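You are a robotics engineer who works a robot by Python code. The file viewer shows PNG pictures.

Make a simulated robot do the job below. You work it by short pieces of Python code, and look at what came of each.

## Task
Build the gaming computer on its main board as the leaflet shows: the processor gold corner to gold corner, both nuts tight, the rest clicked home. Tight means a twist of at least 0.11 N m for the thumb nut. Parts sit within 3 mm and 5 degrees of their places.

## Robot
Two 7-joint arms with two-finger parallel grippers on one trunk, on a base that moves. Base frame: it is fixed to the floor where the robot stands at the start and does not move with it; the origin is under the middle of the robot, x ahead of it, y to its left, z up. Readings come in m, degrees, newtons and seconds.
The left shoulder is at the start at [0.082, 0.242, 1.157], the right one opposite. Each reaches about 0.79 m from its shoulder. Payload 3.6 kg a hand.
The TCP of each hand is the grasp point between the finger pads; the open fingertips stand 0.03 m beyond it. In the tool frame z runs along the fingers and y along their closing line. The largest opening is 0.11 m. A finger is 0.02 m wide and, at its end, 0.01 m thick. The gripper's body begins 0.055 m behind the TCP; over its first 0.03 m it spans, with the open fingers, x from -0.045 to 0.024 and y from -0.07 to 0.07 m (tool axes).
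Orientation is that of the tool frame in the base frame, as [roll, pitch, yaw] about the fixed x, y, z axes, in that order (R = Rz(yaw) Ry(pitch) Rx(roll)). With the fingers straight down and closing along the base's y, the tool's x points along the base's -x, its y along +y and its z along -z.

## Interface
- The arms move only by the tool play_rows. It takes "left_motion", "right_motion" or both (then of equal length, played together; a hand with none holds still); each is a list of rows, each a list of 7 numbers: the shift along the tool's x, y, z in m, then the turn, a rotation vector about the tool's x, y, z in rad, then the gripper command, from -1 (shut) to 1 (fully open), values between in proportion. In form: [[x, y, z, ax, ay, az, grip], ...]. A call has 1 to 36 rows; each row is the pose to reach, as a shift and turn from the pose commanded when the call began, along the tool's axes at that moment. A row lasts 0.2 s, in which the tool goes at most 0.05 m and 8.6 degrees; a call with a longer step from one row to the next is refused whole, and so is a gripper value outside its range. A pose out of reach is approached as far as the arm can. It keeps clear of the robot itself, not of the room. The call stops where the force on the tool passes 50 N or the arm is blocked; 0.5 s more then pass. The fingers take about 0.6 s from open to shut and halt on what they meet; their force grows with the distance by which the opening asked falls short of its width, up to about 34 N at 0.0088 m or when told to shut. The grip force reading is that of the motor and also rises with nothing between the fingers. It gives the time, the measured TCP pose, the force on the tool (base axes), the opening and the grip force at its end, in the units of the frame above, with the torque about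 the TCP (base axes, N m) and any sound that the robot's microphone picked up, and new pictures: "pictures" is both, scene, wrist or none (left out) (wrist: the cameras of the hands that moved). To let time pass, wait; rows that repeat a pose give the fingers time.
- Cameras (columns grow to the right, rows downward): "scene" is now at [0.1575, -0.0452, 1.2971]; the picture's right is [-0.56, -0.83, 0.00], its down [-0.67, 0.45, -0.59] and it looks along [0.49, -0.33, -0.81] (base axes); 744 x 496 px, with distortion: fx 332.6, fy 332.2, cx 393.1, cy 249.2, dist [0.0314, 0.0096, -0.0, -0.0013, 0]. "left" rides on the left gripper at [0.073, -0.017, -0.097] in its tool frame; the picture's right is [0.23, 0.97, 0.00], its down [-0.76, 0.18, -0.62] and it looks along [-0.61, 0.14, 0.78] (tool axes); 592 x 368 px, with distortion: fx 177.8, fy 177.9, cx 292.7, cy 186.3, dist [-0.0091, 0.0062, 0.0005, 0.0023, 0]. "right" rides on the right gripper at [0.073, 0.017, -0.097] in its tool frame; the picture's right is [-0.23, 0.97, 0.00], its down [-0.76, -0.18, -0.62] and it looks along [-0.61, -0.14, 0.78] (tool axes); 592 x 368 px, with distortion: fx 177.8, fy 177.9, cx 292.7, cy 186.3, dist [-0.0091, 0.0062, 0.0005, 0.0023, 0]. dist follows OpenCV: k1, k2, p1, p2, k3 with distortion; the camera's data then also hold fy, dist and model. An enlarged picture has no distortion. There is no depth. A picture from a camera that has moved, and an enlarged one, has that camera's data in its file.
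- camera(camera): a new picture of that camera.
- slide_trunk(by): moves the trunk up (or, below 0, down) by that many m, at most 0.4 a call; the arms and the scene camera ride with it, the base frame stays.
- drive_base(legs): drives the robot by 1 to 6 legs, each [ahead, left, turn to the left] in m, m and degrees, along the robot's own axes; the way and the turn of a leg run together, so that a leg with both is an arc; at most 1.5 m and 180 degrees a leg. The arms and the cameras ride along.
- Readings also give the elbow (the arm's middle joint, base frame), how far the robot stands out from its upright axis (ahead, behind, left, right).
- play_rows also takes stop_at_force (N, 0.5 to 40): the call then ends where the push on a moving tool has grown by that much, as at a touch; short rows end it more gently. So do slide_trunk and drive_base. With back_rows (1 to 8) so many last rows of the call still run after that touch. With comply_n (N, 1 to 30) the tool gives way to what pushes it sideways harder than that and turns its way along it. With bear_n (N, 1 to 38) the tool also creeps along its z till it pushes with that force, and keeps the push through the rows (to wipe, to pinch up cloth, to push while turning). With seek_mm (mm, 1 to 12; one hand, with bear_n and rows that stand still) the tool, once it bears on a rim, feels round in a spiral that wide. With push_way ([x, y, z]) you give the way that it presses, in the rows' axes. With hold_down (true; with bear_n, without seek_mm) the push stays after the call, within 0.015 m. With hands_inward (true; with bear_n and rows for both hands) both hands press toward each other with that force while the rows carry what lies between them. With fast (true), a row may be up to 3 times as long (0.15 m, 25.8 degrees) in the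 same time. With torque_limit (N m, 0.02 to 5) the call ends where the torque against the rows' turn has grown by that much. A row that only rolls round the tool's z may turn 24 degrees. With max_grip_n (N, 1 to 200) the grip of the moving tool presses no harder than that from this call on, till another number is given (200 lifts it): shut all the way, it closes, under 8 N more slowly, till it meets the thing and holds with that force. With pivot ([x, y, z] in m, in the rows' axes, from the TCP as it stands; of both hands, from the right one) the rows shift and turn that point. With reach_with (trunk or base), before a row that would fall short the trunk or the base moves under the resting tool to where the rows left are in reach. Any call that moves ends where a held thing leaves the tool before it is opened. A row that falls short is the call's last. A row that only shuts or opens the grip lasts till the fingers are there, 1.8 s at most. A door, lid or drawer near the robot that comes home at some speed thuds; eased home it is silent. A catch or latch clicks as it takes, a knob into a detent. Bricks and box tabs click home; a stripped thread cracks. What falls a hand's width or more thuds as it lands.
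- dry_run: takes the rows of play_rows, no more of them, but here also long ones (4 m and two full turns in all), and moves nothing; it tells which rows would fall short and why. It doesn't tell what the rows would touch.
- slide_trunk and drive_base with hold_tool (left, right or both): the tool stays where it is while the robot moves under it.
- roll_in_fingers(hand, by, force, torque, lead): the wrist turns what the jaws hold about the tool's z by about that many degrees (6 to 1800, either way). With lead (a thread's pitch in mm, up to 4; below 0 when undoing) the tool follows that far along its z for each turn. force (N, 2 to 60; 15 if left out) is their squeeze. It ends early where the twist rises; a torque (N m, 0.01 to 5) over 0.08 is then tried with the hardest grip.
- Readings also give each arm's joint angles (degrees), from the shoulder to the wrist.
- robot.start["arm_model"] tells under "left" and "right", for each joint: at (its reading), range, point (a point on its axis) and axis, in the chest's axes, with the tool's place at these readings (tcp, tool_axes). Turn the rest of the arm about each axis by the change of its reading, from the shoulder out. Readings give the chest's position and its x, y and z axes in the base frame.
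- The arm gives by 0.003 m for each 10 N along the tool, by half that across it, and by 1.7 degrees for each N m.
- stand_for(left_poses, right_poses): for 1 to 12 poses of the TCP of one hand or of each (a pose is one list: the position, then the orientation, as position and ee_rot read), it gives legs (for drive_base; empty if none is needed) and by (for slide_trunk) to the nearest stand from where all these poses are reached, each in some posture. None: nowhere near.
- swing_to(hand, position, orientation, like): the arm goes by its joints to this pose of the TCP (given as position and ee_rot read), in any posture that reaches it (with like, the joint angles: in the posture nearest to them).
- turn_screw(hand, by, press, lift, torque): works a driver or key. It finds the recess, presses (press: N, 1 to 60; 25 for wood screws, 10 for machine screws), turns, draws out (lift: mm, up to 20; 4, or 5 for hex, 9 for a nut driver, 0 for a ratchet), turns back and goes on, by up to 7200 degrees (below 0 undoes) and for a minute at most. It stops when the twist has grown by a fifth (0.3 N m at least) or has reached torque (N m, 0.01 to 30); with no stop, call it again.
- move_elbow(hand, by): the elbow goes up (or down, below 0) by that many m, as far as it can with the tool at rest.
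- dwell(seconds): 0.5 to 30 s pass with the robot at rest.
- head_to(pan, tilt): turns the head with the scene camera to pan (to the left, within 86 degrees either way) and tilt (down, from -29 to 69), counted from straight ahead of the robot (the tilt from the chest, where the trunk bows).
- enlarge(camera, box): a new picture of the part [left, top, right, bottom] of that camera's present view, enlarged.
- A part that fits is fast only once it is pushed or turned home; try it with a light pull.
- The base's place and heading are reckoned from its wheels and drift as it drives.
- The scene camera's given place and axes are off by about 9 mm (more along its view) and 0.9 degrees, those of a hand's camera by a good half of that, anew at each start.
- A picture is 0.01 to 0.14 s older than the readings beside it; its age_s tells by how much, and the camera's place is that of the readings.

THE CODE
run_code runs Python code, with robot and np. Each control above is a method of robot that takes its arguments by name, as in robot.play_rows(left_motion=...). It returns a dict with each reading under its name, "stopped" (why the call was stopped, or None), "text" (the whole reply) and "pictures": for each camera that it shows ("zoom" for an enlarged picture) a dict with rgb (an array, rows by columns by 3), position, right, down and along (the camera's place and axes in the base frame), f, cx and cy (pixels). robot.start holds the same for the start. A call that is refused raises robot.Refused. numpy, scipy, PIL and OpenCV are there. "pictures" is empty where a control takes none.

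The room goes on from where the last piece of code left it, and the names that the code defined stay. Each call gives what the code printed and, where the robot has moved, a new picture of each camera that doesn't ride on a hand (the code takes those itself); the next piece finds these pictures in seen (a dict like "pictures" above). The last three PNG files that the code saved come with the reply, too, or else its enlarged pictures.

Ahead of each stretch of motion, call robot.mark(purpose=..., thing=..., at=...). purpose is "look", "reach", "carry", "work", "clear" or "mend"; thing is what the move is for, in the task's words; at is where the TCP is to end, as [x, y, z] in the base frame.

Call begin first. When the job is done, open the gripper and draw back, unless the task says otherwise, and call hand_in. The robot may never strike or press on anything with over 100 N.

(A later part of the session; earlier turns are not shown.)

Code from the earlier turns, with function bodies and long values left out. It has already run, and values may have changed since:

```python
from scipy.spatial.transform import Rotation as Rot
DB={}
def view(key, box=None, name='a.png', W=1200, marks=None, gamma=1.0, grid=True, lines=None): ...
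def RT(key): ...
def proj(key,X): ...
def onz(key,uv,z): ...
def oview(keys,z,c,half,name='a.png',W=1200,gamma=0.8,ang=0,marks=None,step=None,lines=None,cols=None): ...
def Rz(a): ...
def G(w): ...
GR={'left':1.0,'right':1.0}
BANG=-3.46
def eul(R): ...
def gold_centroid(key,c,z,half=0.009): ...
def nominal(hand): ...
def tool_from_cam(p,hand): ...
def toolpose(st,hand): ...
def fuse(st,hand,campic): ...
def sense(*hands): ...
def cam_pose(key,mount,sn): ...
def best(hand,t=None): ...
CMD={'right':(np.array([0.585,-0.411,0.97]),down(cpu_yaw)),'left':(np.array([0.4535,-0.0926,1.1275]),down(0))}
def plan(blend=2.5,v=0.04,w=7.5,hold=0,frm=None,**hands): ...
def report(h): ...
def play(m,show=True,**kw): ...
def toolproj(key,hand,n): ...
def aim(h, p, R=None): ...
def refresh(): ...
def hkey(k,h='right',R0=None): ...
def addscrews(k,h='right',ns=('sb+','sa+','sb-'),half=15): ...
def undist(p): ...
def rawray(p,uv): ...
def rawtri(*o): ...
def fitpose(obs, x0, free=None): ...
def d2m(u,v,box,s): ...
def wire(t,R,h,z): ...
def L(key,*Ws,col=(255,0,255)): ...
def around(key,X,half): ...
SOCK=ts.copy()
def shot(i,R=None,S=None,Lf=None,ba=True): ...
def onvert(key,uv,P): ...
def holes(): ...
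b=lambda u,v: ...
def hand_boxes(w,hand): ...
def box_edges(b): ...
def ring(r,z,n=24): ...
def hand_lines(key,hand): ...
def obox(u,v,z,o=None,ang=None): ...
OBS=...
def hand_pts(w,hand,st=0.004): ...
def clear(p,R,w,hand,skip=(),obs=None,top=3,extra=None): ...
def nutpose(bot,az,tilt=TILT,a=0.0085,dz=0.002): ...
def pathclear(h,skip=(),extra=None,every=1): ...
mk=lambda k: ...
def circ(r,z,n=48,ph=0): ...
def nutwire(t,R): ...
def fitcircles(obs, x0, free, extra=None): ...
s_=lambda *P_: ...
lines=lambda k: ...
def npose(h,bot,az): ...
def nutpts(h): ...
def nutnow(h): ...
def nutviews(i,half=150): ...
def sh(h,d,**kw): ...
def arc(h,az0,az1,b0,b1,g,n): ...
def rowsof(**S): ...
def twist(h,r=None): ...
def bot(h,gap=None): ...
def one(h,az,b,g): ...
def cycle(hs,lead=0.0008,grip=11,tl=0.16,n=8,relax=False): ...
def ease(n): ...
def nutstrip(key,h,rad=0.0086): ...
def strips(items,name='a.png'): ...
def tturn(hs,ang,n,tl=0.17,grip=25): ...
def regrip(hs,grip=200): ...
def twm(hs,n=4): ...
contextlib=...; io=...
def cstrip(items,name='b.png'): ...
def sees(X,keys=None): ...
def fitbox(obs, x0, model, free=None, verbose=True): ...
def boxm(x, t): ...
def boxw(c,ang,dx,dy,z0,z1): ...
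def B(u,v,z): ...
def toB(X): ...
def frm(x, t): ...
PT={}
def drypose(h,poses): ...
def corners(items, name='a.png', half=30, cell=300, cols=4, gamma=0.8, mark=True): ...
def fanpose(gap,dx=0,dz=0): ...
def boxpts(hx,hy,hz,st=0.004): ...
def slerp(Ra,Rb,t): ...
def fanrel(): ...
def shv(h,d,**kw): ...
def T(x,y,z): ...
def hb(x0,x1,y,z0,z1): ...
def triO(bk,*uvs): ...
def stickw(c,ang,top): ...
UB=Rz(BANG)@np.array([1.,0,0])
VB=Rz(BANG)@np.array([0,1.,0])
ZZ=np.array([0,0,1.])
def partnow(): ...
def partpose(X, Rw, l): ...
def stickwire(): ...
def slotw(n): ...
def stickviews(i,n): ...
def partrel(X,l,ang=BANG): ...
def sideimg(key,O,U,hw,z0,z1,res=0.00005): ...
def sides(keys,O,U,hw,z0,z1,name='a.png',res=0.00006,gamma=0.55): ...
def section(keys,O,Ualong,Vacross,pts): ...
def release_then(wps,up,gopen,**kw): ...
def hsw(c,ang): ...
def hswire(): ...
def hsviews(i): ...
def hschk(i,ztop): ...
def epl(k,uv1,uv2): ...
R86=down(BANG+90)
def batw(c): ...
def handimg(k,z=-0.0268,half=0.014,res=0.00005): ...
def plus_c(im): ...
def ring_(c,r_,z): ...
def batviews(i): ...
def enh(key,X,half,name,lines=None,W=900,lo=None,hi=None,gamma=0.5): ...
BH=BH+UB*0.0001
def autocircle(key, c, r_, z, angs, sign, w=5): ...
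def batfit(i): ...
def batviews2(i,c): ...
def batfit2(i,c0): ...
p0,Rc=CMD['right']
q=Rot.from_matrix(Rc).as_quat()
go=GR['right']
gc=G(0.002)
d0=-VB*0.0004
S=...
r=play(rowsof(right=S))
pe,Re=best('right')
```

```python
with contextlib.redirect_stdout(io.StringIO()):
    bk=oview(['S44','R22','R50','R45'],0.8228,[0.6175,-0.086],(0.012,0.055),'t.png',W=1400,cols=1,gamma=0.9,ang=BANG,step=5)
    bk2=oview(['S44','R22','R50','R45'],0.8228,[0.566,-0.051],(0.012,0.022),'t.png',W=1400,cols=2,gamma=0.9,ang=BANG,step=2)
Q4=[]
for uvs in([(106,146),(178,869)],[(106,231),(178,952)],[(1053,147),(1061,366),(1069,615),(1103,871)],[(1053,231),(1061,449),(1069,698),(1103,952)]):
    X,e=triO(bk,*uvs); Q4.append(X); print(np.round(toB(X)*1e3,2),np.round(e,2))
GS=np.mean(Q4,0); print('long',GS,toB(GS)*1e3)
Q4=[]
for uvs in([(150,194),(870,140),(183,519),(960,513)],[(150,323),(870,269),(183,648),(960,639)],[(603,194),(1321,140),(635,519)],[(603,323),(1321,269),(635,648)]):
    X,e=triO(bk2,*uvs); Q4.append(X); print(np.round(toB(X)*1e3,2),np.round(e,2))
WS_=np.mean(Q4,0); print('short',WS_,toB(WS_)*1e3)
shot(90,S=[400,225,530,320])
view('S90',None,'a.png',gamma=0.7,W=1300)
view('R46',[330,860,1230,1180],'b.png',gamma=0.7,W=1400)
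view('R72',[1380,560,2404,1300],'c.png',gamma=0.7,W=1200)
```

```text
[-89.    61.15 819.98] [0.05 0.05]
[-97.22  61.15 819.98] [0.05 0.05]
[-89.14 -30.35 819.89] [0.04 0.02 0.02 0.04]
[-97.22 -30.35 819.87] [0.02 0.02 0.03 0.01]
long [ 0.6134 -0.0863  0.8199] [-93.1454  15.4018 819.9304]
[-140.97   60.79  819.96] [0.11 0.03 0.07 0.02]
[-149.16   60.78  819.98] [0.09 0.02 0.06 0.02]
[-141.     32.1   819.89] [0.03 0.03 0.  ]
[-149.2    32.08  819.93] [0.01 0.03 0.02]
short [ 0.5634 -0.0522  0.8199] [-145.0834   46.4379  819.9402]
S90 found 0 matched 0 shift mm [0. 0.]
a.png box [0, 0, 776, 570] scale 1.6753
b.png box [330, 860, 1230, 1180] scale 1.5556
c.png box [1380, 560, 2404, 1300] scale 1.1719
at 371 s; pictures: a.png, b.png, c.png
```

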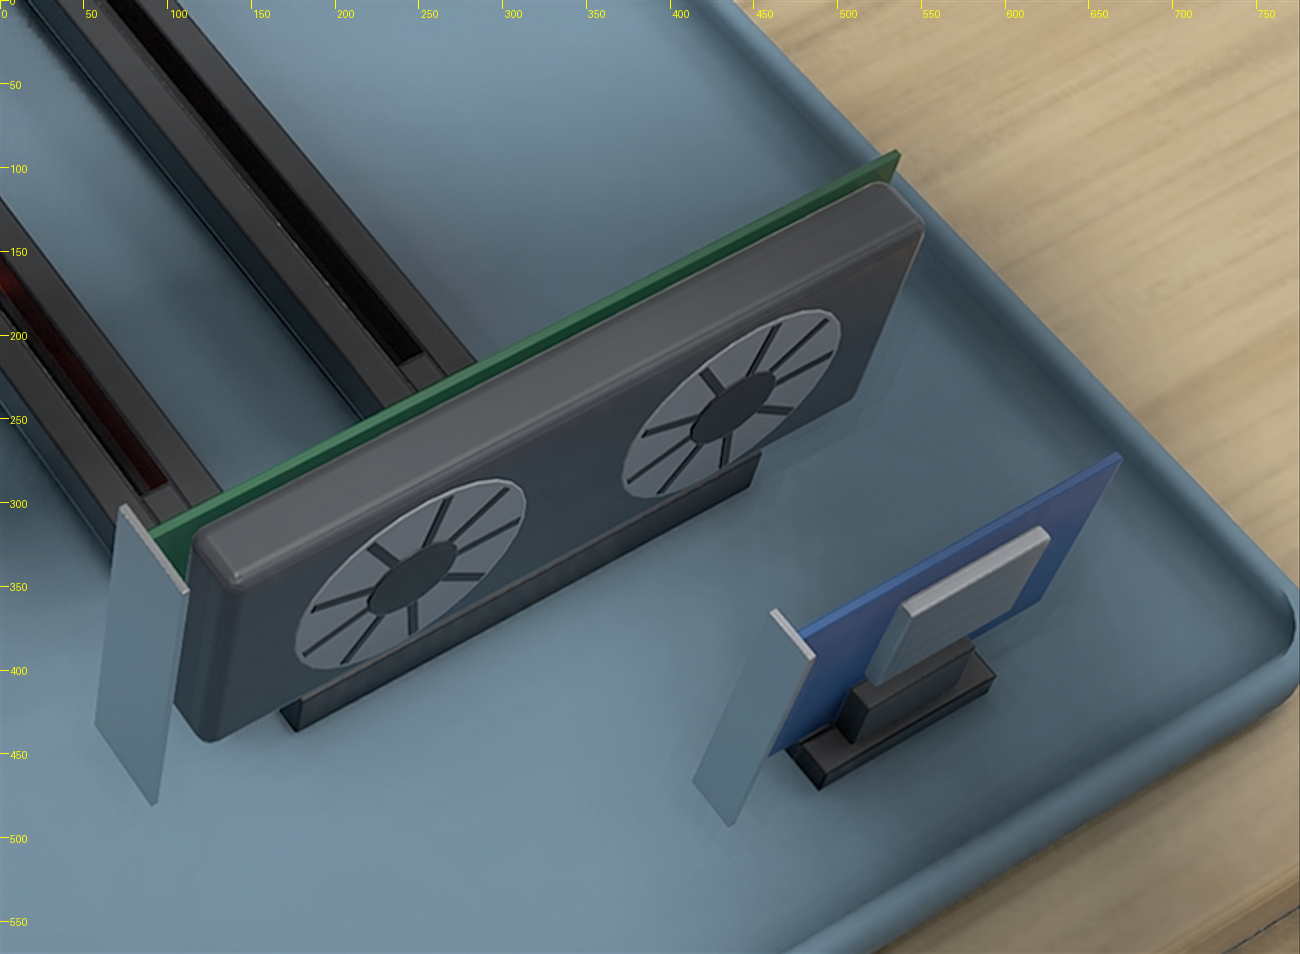

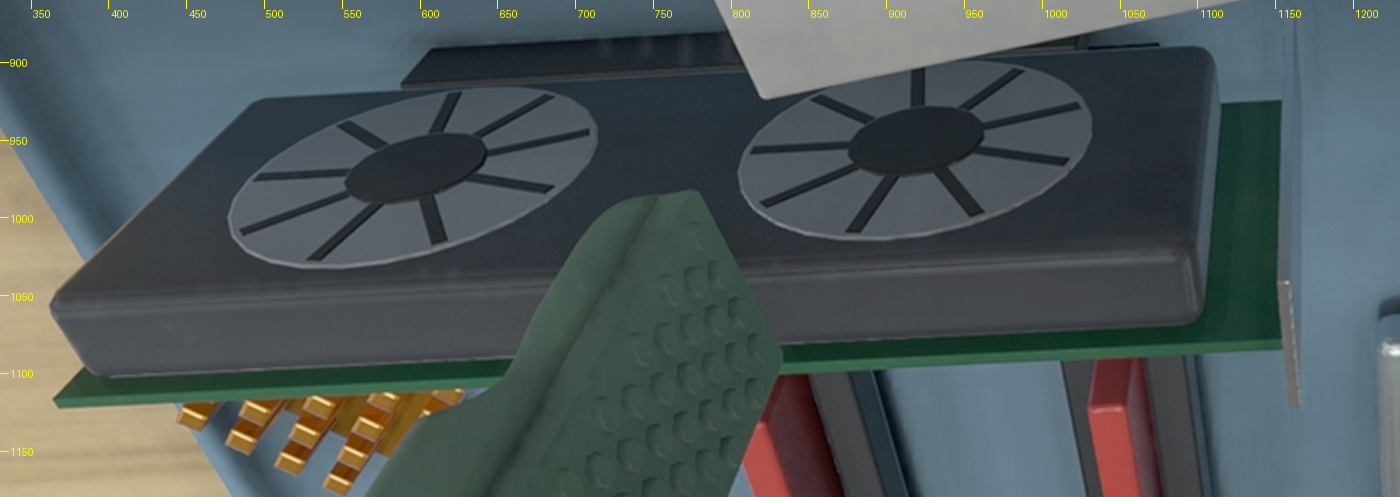

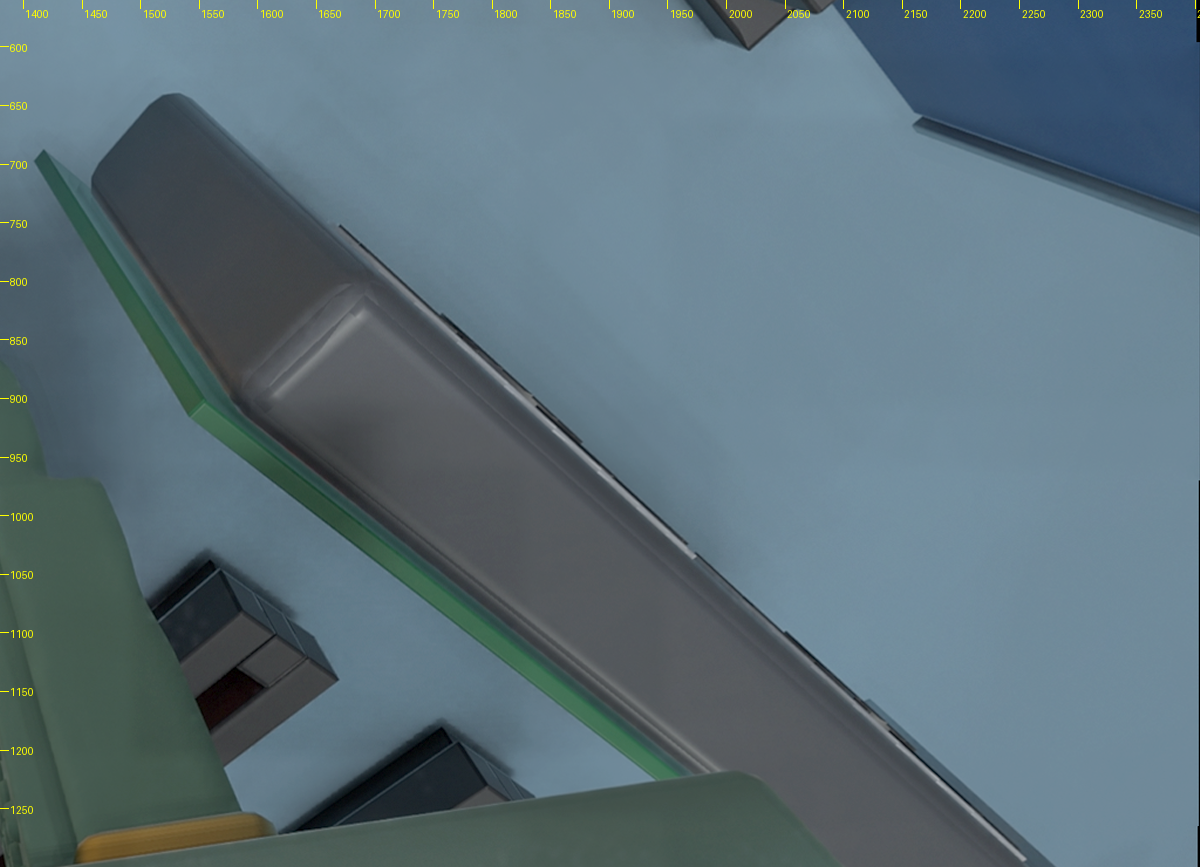

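```python
np.set_printoptions(precision=4,suppress=True,linewidth=160)
for k,v in OBS.items():
    o=v['o'];Q=v['Q']
    lo=o+Q@v['lo'];hi=o+Q@v['hi']
    print(k, np.round(toB(lo),4), np.round(toB(hi),4))
for k,v in PT.items(): print(k,v)
print(SOCK,GS,WS_, toB(GS), toB(WS_))
for b in hand_boxes(0.012): print(b)
```

```text
fins [-0.046 -0.021  0.857] [0.046 0.021 0.955]
frame [-0.0495 -0.0272  0.857 ] [ 0.0495 -0.018   0.955 ]
bar [-0.009 -0.059  0.83 ] [0.009  0.059  0.8363]
plate [-0.026 -0.06   0.81 ] [0.026 0.06  0.82 ]
base [-0.036 -0.023  0.82 ] [0.036 0.023 0.857]
port1 [-0.045   0.0735  0.81  ] [-0.02    0.092   0.8275]
port2 [-0.014   0.0735  0.81  ] [0.044  0.092  0.8356]
port3 [0.05  0.072 0.81 ] [0.075 0.092 0.828]
board [-0.162 -0.152  0.79 ] [0.082 0.092 0.812]
slots [-0.0665 -0.13    0.81  ] [ 0.07   -0.0975  0.8196]
pwr [-0.04  -0.153  0.81 ] [ 0.03  -0.14   0.827]
pcie [-0.096 -0.032  0.81 ] [-0.085  0.063  0.824]
chokes [ 0.048 -0.05   0.81 ] [0.075 0.04  0.825]
floor [-0.32 -0.4   0.7 ] [0.09   0.11   0.7885]
ramA [-0.0645 -0.1046  0.81  ] [ 0.0682 -0.0986  0.849 ]
ramB [-0.0645 -0.1286  0.81  ] [ 0.0682 -0.1226  0.849 ]
fan [-0.0465 -0.0464  0.86  ] [ 0.0465 -0.0207  0.9525]
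gpu [-0.2291 -0.3221  0.79  ] [-0.2131 -0.1661  0.856 ]
wifi [-0.2775 -0.3227  0.79  ] [-0.2715 -0.2467  0.842 ]
wifibr [-0.2815 -0.2488  0.79  ] [-0.2715 -0.2468  0.854 ]
gpubr [-0.2296 -0.1677  0.79  ] [-0.2116 -0.1657  0.866 ]
nutleft [-0.0085  0.0415  0.836 ] [0.0085 0.0585 0.8545]
nutright [-0.0085 -0.0585  0.836 ] [ 0.0085 -0.0415  0.8545]
holA [-0.186  -0.2069  0.79  ] [-0.04   -0.1879  0.802 ]
holB [-0.186 -0.262  0.79 ] [-0.04  -0.243  0.802]
latch [ 0.07  -0.129  0.81 ] [ 0.0755 -0.0985  0.823 ]
rimR [-0.3393 -0.3622  0.78  ] [ 0.1607 -0.3564  0.7965]
hs [-0.1552 -0.1355  0.81  ] [-0.1192 -0.0995  0.831 ]
hsframe [-0.1574 -0.1377  0.81  ] [-0.117  -0.0973  0.8174]
leaflet [-0.0125 -0.722   0.7844] [ 0.1834 -0.4039  1.02  ]
bathold [-0.1574 -0.0716  0.81  ] [-0.1334 -0.0476  0.8157]
wifi br top -x [ 0.4097 -0.3377  0.8533]
wifi br top +x [ 0.4192 -0.3382  0.8535]
wifi br bot -x [ 0.4104 -0.3376  0.7958]
wifi pcb top far [ 0.4133 -0.4125  0.8416]
wifi pcb bot far [ 0.4129 -0.4123  0.7952]
wifi chip top +y [ 0.4129 -0.3678  0.8339]
wifi chip top -y [ 0.4111 -0.3973  0.8332]
gpu br top -x [ 0.4666 -0.26    0.8653]
gpu br top +x [ 0.4838 -0.2607  0.8659]
gpu br bot -x [ 0.4671 -0.2598  0.7954]
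gpu pcb top far [ 0.473  -0.4159  0.8555]
gpu shroud top far [ 0.4613 -0.4124  0.8509]
gpu shroud top near [ 0.469  -0.2719  0.8532]
A far [ 0.6469 -0.3015  0.823 ]
A white [ 0.6108 -0.2992  0.8232]
A near [ 0.5145 -0.2937  0.8231]
B far [ 0.6438 -0.3565  0.8228]
B white [ 0.6071 -0.3542  0.8238]
B near [ 0.5111 -0.3486  0.823 ]
[ 0.7054 -0.1073  0.8168] [ 0.6134 -0.0863  0.8199] [ 0.5634 -0.0522  0.8199] [-0.0931  0.0154  0.8199] [-0.1451  0.0464  0.8199]
Traceback (most recent call last):
  File "code180", line 8, in <module>
    for b in hand_boxes(0.012): print(b)
             ~~~~~~~~~~^^^^^^^
TypeError: hand_boxes() missing 1 required positional argument: 'hand'
at 371 s; pictures: none, as the robot has not moved
```

```python
view('S90',None,'a.png',W=1200,gamma=0.8)
print([k for k in DB.keys()][-40:])
```

```text
a.png box [0, 0, 776, 570] scale 1.5464
['R73', 'R74', 'S74', 'L74', 'R75', 'S75', 'L75', 'R76', 'S76', 'L76', 'R77', 'S77', 'L77', 'S78', 'R79', 'S79', 'L79', 'R80', 'L80', 'R81', 'R82', 'R83', 'L83', 'R81@', 'R82@', 'R83@', 'R84', 'S84', 'L84', 'R85', 'L85', 'R86', 'L86', 'R87', 'L87', 'R88', 'L88', 'R89', 'L89', 'S90']
at 371 s; pictures: a.png
```

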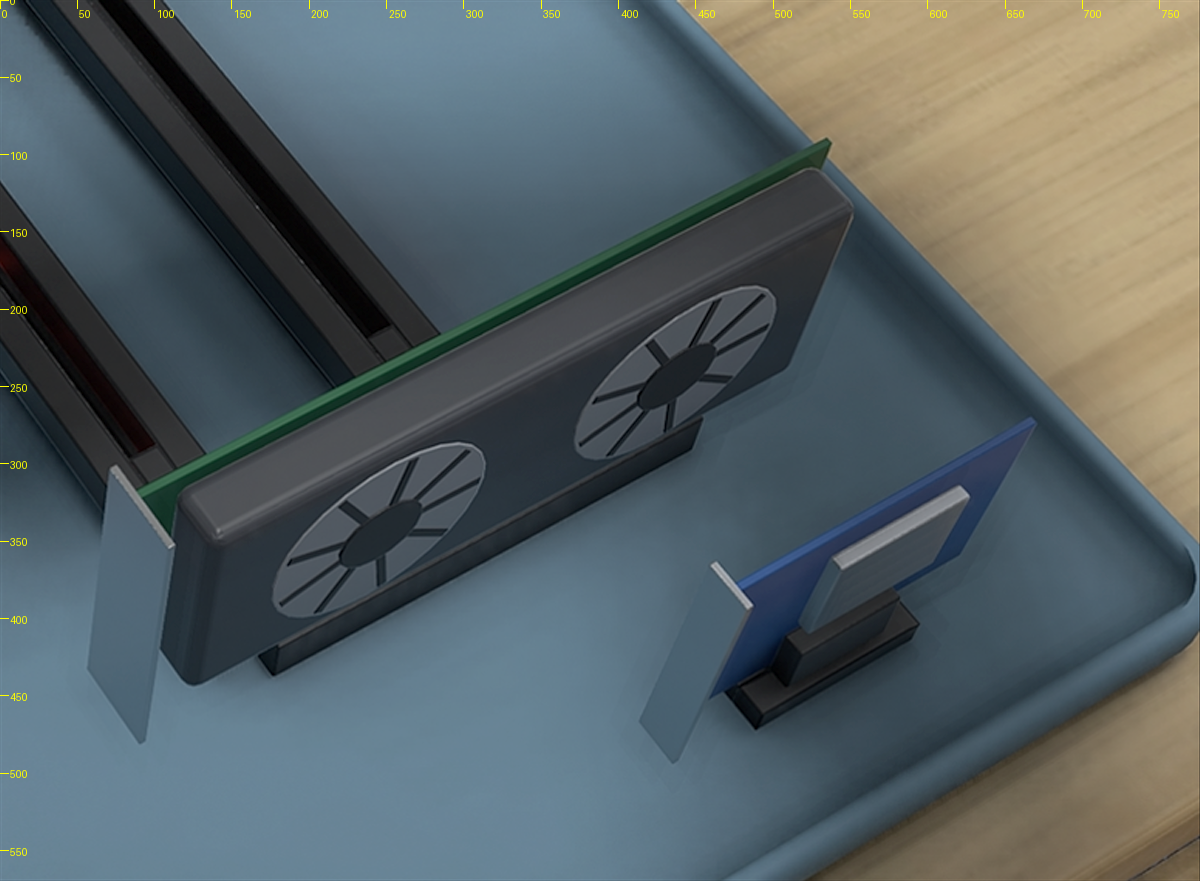

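```python
X=np.array([0.477,-0.338,0.80])
for k in DB:
    try:
        uv=proj(k,X); R_,C_=RT(k); q=R_@(X-C_); H_,W_=DB[k]['rgb'].shape[:2]
        if q[2]>0 and 0<uv[0]<W_ and 0<uv[1]<H_: print(k,np.round(C_,3),np.round(uv),'mm/px %.2f'%(np.linalg.norm(q)/DB[k]['f']*1e3))
    except Exception as e: pass
```

```text
L0a [ 0.283 -0.063  1.218] [ 71. 122.] mm/px 0.98
R0a [ 0.214 -0.362  1.235] [163. 164.] mm/px 1.04
S0a [ 0.174 -0.04   1.293] [516. 205.] mm/px 0.94
S0 [ 0.174 -0.04   1.293] [1457.  856.] mm/px 0.33
L0 [ 0.283 -0.063  1.218] [469. 422.] mm/px 0.50
R0 [ 0.214 -0.362  1.235] [340. 392.] mm/px 0.48
L0f [ 0.283 -0.063  1.218] [349.  61.] mm/px 0.50
R0f [ 0.214 -0.362  1.235] [1098.  245.] mm/px 0.48
R0t [ 0.214 -0.362  1.235] [330. 237.] mm/px 1.94
L0t [ 0.283 -0.063  1.218] [160. 196.] mm/px 1.84
S1 [ 0.281 -0.08   1.293] [1515.  939.] mm/px 0.30
L1 [ 0.39  -0.103  1.221] [586. 420.] mm/px 0.46
R1 [ 0.32  -0.402  1.238] [559. 478.] mm/px 0.44
S2 [ 0.281 -0.08   1.292] [1517. 1581.] mm/px 0.30
L2 [ 0.389 -0.102  1.223] [997. 420.] mm/px 0.46
L5 [0.477 0.213 0.993] [321. 839.] mm/px 0.55
R18 [ 0.787 -0.38   1.058] [1297. 1228.] mm/px 0.38
S18 [ 0.28  -0.079  1.294] [1486. 1292.] mm/px 0.30
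L23 [0.466 0.093 0.883] [818. 918.] mm/px 0.41
L28 [0.737 0.063 0.913] [ 601. 1122.] mm/px 0.46
L29 [0.737 0.063 0.913] [ 600. 1126.] mm/px 0.46
L31 [0.736 0.064 0.911] [ 592. 1124.] mm/px 0.46
L32 [0.738 0.063 0.911] [ 605. 1126.] mm/px 0.46
L33 [0.737 0.064 0.91 ] [ 596. 1130.] mm/px 0.46
L34 [0.737 0.063 0.909] [ 600. 1130.] mm/px 0.46
L35 [0.738 0.065 0.908] [ 604. 1124.] mm/px 0.46
L36 [0.737 0.066 0.908] [ 595. 1134.] mm/px 0.46
L39 [0.737 0.064 0.908] [ 592. 1130.] mm/px 0.46
S44 [ 0.28  -0.079  1.295] [1425.  762.] mm/px 0.30
R46 [ 0.363 -0.244  1.017] [829. 949.] mm/px 0.25
S46 [ 0.28  -0.079  1.295] [1425.  762.] mm/px 0.30
L46 [0.501 0.199 0.964] [702. 900.] mm/px 0.53
R47 [ 0.327 -0.25   0.941] [ 819. 1299.] mm/px 0.21
L48 [0.501 0.199 0.964] [ 96. 304.] mm/px 0.53
S53 [ 0.28  -0.08   1.295] [594. 554.] mm/px 0.30
R55 [ 0.507 -0.275  0.967] [584. 145.] mm/px 0.17
S55 [ 0.28  -0.08   1.295] [1396.  763.] mm/px 0.30
L55 [0.501 0.199 0.967] [ 97. 298.] mm/px 0.53
R56 [ 0.509 -0.276  0.935] [413.  73.] mm/px 0.14
L57 [0.501 0.199 0.967] [ 98. 299.] mm/px 0.53
L59 [0.5   0.199 0.967] [ 99. 299.] mm/px 0.53
L60 [0.499 0.199 0.968] [101. 299.] mm/px 0.53
L61 [0.501 0.199 0.967] [ 98. 298.] mm/px 0.53
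L62 [0.501 0.199 0.967] [ 97. 298.] mm/px 0.53
L63 [0.5   0.199 0.967] [ 99. 298.] mm/px 0.53
L64 [0.5   0.199 0.967] [ 99. 298.] mm/px 0.53
L65 [0.501 0.199 0.967] [ 97. 298.] mm/px 0.53
L66 [0.501 0.199 0.967] [ 98. 298.] mm/px 0.53
L67 [0.501 0.199 0.967] [ 98. 298.] mm/px 0.53
L69 [0.5   0.199 0.967] [ 99. 299.] mm/px 0.53
L70 [0.499 0.199 0.968] [101. 298.] mm/px 0.53
L71 [0.499 0.199 0.968] [101. 298.] mm/px 0.53
R72 [ 0.455 -0.466  0.938] [1798. 1010.] mm/px 0.18
S72 [ 0.28  -0.08   1.295] [1190.  762.] mm/px 0.30
R73 [ 0.455 -0.462  0.925] [1820. 1043.] mm/px 0.17
L74 [0.501 0.199 0.967] [ 98. 298.] mm/px 0.53
L75 [0.501 0.199 0.97 ] [100. 293.] mm/px 0.53
L76 [0.5  0.2  0.97] [100. 294.] mm/px 0.53
S77 [ 0.277 -0.079  1.298] [886. 673.] mm/px 0.30
L77 [0.499 0.2   0.97 ] [101. 294.] mm/px 0.53
S79 [ 0.279 -0.08   1.298] [889. 765.] mm/px 0.30
L79 [0.501 0.199 0.97 ] [ 99. 294.] mm/px 0.53
L80 [0.501 0.199 0.97 ] [ 99. 294.] mm/px 0.53
L83 [0.501 0.199 0.97 ] [ 98. 294.] mm/px 0.53
L84 [0.501 0.199 0.97 ] [ 99. 294.] mm/px 0.53
L85 [0.501 0.199 0.97 ] [ 98. 294.] mm/px 0.53
L86 [0.501 0.199 0.97 ] [ 99. 294.] mm/px 0.53
L87 [0.501 0.199 0.97 ] [ 99. 294.] mm/px 0.53
L88 [0.501 0.199 0.97 ] [ 98. 294.] mm/px 0.53
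L89 [0.5   0.199 0.97 ] [100. 294.] mm/px 0.53
S90 [ 0.277 -0.08   1.299] [287. 314.] mm/px 0.30
at 371 s; pictures: none, as the robot has not moved
```

```python
O=np.array([0.4775,-0.338,0])
sides(['R55','L39','R18'],O,-VB,0.095,0.78,0.87,res=0.00025,name='a.png')
view('R47',None,'b.png',W=1200,gamma=0.6)
view('R55',None,'c.png',W=1200,gamma=0.6)
```

```text
b.png box [0, 0, 2404, 1570] scale 0.4992
c.png box [0, 0, 2404, 1570] scale 0.4992
at 371 s; pictures: a.png, b.png, c.png
```

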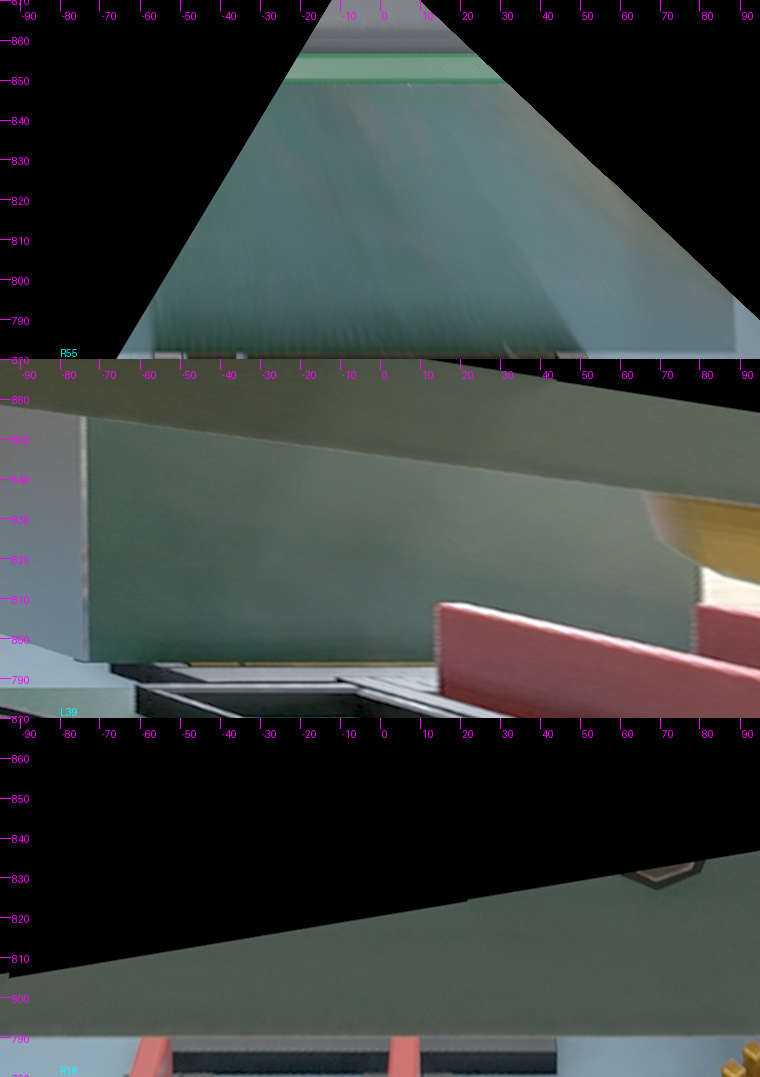

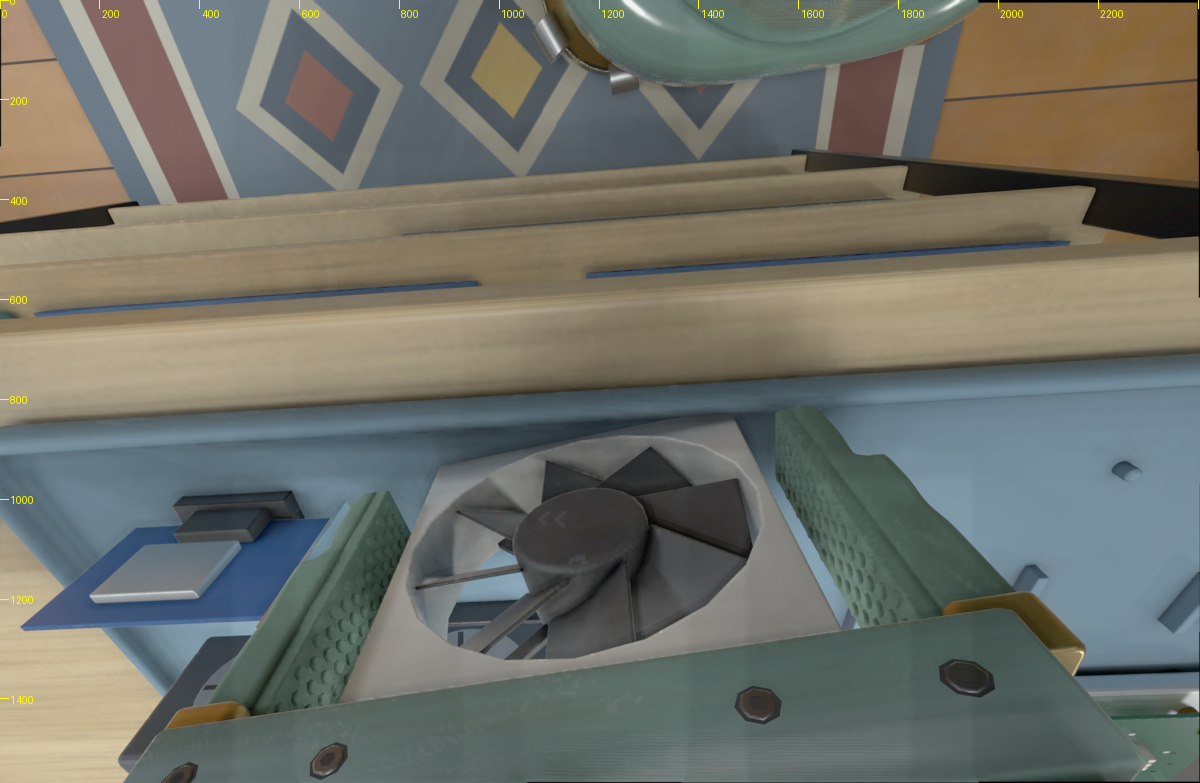

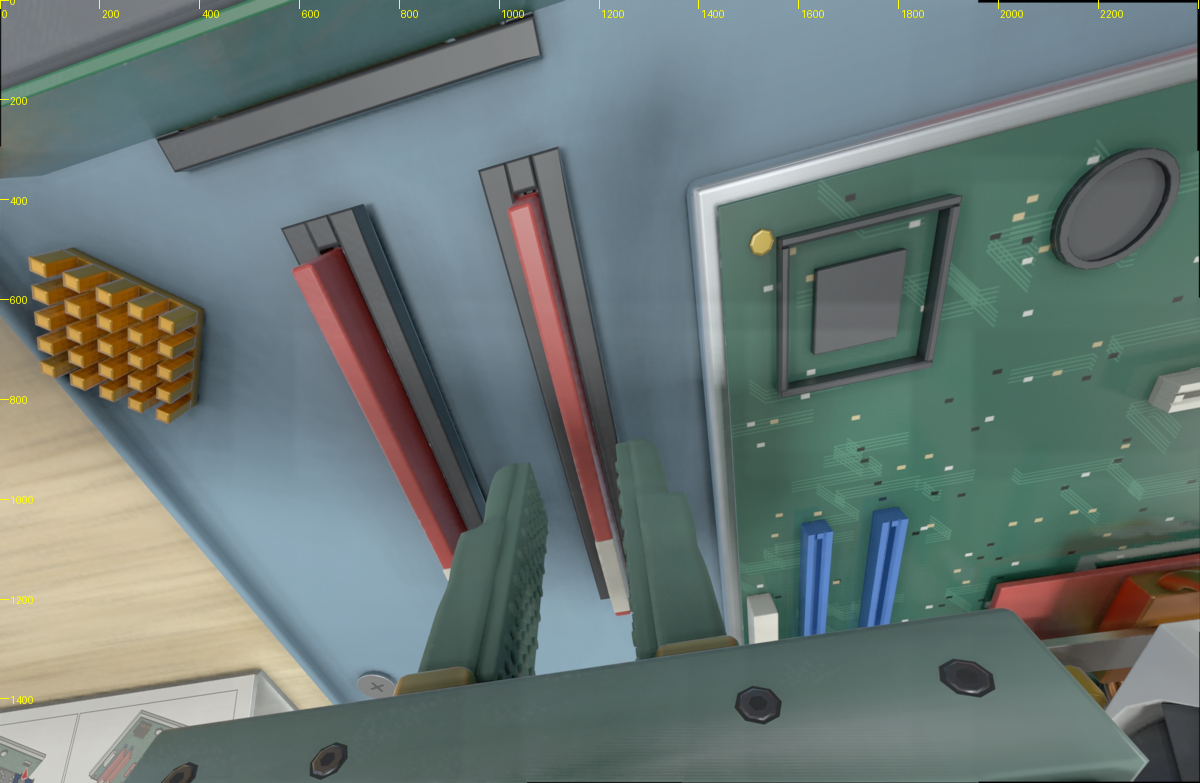

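```python
view('R55',[200,0,1200,400],'a.png',W=1400,gamma=0.6)
view('R72',None,'b.png',W=1200,gamma=0.6)
view('L39',[450,950,750,1200],'c.png',W=1200,gamma=0.6)
```

```text
a.png box [200, 0, 1200, 400] scale 1.4000
b.png box [0, 0, 2404, 1570] scale 0.4992
c.png box [450, 950, 750, 1200] scale 4.0000
at 371 s; pictures: a.png, b.png, c.png
```

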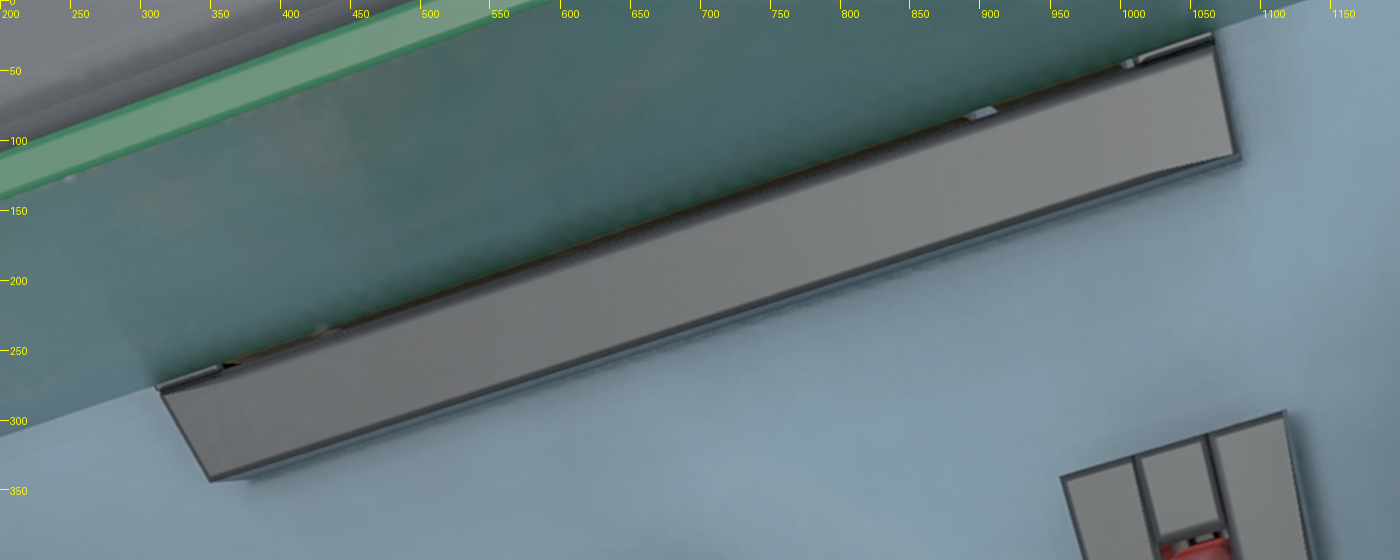

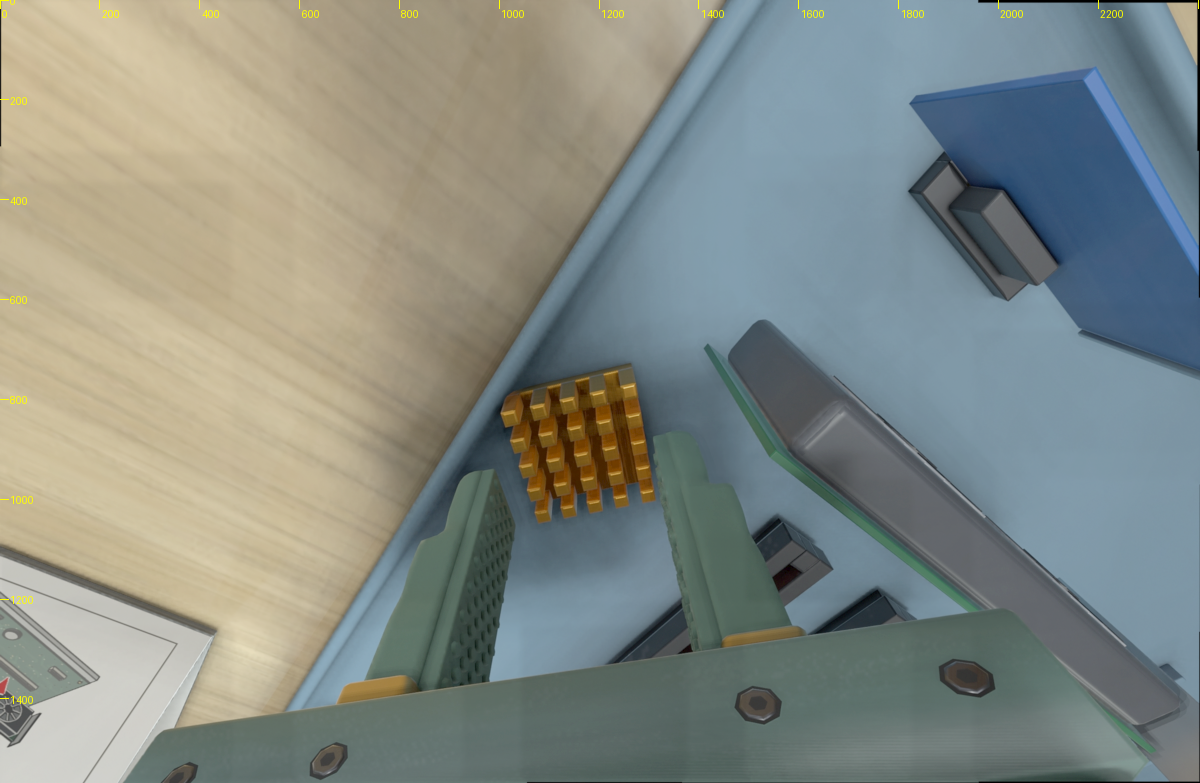

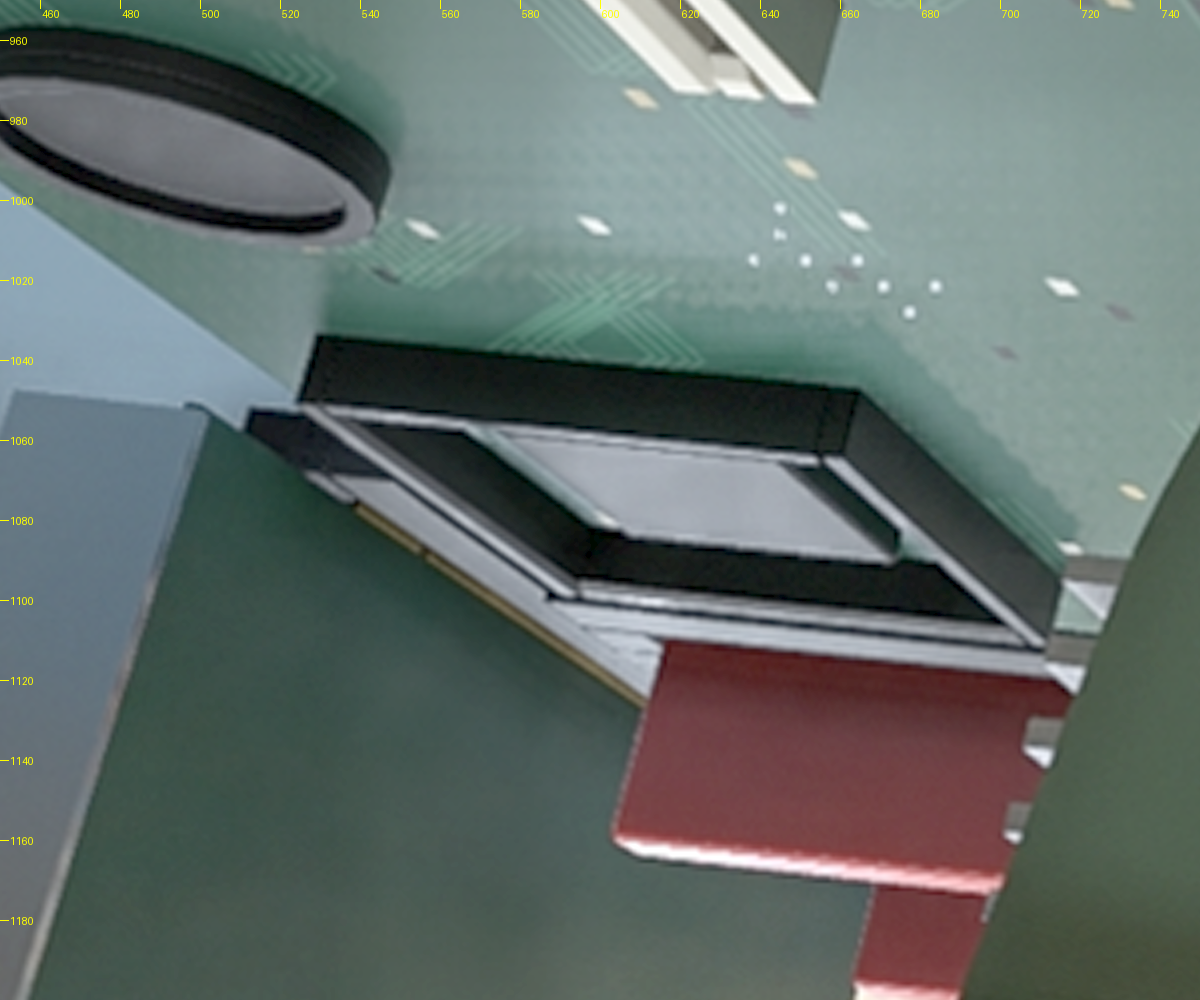

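```python
s=1.4;bx=[200,0,1200,400]
for n,uv in dict(t_plus=(1122,62),t_minus=(232,362),key=(981,112),h1=(1213,45),h2=(160,392),h3=(210,481),h4=(1236,154)).items():
    print(n,[np.round(toB(onz('R55',d2m(*uv,bx,s),z))*1e3,2)[:2] for z in(0.7935,0.7945,0.7955)])
for k,v in PT.items(): print(k,np.round(toB(v)*1e3,1))
# sheets of GPU corners in several pictures
keys=['S90','R72','R73','L39','R46','R1','L1','S44']
cf=corners([(k,PT[n]) for n in['gpu pcb top far','gpu br top +x'] for k in keys],half=22,cell=300,cols=4)
```

```text
t_plus [array([-211.91, -194.58]), array([-211.77, -194.49]), array([-211.63, -194.4 ])]
t_minus [array([-211.8 , -279.75]), array([-211.66, -279.17]), array([-211.52, -278.59])]
key [array([-211.76, -207.06]), array([-211.62, -206.9 ]), array([-211.48, -206.74])]
h1 [array([-211.17, -186.98]), array([-211.03, -186.94]), array([-210.9 , -186.89])]
h2 [array([-211.43, -287.7 ]), array([-211.29, -287.08]), array([-211.16, -286.45])]
h3 [array([-204.66, -287.79]), array([-204.56, -287.16]), array([-204.46, -286.54])]
h4 [array([-204.46, -186.92]), array([-204.37, -186.87]), array([-204.27, -186.83])]
wifi br top -x [-281.3 -247.8  853.3]
wifi br top +x [-271.7 -247.8  853.5]
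wifi br bot -x [-280.6 -247.7  795.8]
wifi pcb top far [-273.2 -322.2  841.6]
wifi pcb bot far [-273.6 -322.1  795.2]
wifi chip top +y [-276.3 -277.7  833.9]
wifi chip top -y [-276.3 -307.3  833.2]
gpu br top -x [-229.2 -166.9  865.3]
gpu br top +x [-212.  -166.5  865.9]
gpu br bot -x [-228.7 -166.6  795.4]
gpu pcb top far [-213.4 -322.1  855.5]
gpu shroud top far [-225.3 -319.2  850.9]
gpu shroud top near [-226.  -178.6  853.2]
A far [ -46.7 -197.3  823. ]
A white [ -82.8 -197.2  823.2]
A near [-179.3 -197.5  823.1]
B far [ -46.5 -252.4  822.8]
B white [ -83.2 -252.4  823.8]
B near [-179.4 -252.6  823. ]
at 371 s; pictures: a.png
```

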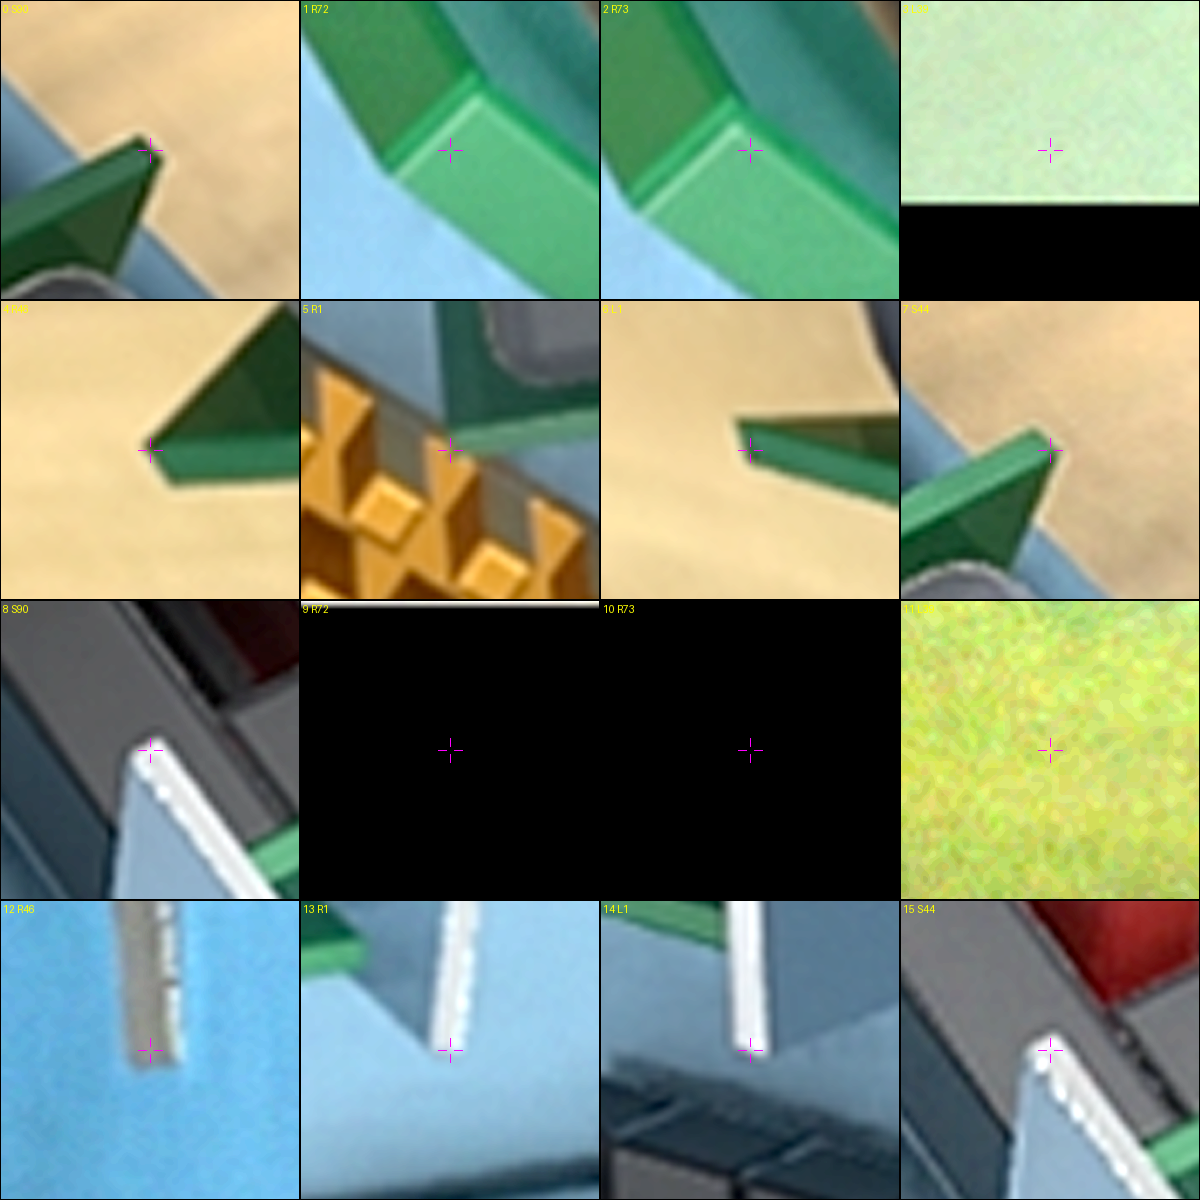

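```python
bk=oview(['R72','R73','S90'],0.852,B(-0.2195,-0.295,0),(0.016,0.035),name='a.png',W=1000,ang=BANG,cols=1,step=5)
RU=lambda a:Rot.from_rotvec(UB*np.radians(a)).as_matrix()
OBS['pcie']=obox([-0.0973,-0.089],[-0.0304,0.0612],[0.81,0.8199],o=SOCK)
OBS['pcie1']=obox([-0.1492,-0.141],[0.0321,0.0608],[0.81,0.8199],o=SOCK)
for a in(0,15,20,25,30):
    Rl_=RU(-a)@R86
    for dy in(0,0.004):
        tipP=B(-0.0931-0.007,0.0154+dy,0.878-0.016)   # pad point 8 mm from the tip
        tipP=B(-0.0931-0.007,0.0154+dy,0.878-0.010)
        pT=tipP-Rl_[:,2]*0.022
        print(a,dy,clear(pT,Rl_,0.016,'right',top=3))
    pk=B(-0.2195,-0.237,0.8525-0.010)-Rl_[:,2]*0.022
    print('  pick',clear(pk,Rl_,0.04,'right',top=3))
    print('  ',drypose('right',[(CMD['right'][0]+ZZ*0.06,R86),(pk+ZZ*0.04,Rl_),(pk,Rl_),(pk+ZZ*0.07,Rl_),(pT+ZZ*0.04,Rl_),(pT,Rl_)]))
```

```text
a.png mm/px 0.0960 cell 729 333 centre [ 0.4685 -0.3885]
0 0 [(-2.4, 'fins', 'body'), (9.4, 'frame', 'body'), (12.1, 'fan', 'body')]
0 0.004 [(-2.4, 'fins', 'body'), (13.4, 'frame', 'body'), (16.1, 'fan', 'body')]
  pick [(10.4, 'gpu', 'tip'), (15.5, 'wifibr', 'fin'), (19.3, 'wifi', 'fin')]
   every row is in reach
15 0 [(-2.4, 'fins', 'body'), (30.1, 'frame', 'body'), (32.8, 'fan', 'body')]
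15 0.004 [(-2.4, 'fins', 'body'), (34.1, 'frame', 'body'), (36.8, 'fan', 'body')]
  pick [(10.4, 'gpu', 'tip'), (15.8, 'wifibr', 'fin'), (20.9, 'wifi', 'fin')]
   every row is in reach
20 0 [(-1.8, 'fins', 'body'), (37.0, 'pcie', 'tip'), (37.2, 'frame', 'body')]
20 0.004 [(2.2, 'fins', 'body'), (37.0, 'pcie', 'tip'), (40.6, 'frame', 'tip')]
  pick [(10.4, 'gpu', 'tip'), (16.1, 'wifibr', 'fin'), (21.5, 'wifi', 'fin')]
   every row is in reach
25 0 [(5.2, 'fins', 'body'), (36.4, 'pcie', 'tip'), (38.1, 'frame', 'tip')]
25 0.004 [(9.2, 'fins', 'body'), (36.4, 'pcie', 'tip'), (40.4, 'frame', 'tip')]
  pick [(10.4, 'gpu', 'tip'), (16.5, 'wifibr', 'fin'), (21.5, 'wifi', 'tip')]
   every row is in reach
30 0 [(12.1, 'fins', 'body'), (35.9, 'pcie', 'tip'), (38.0, 'frame', 'tip')]
30 0.004 [(16.1, 'fins', 'body'), (35.9, 'pcie', 'tip'), (40.3, 'frame', 'tip')]
  pick [(10.4, 'gpu', 'tip'), (17.0, 'wifibr', 'fin'), (21.4, 'gpubr', 'blk')]
   every row is in reach
at 371 s; pictures: scene, a.png
```

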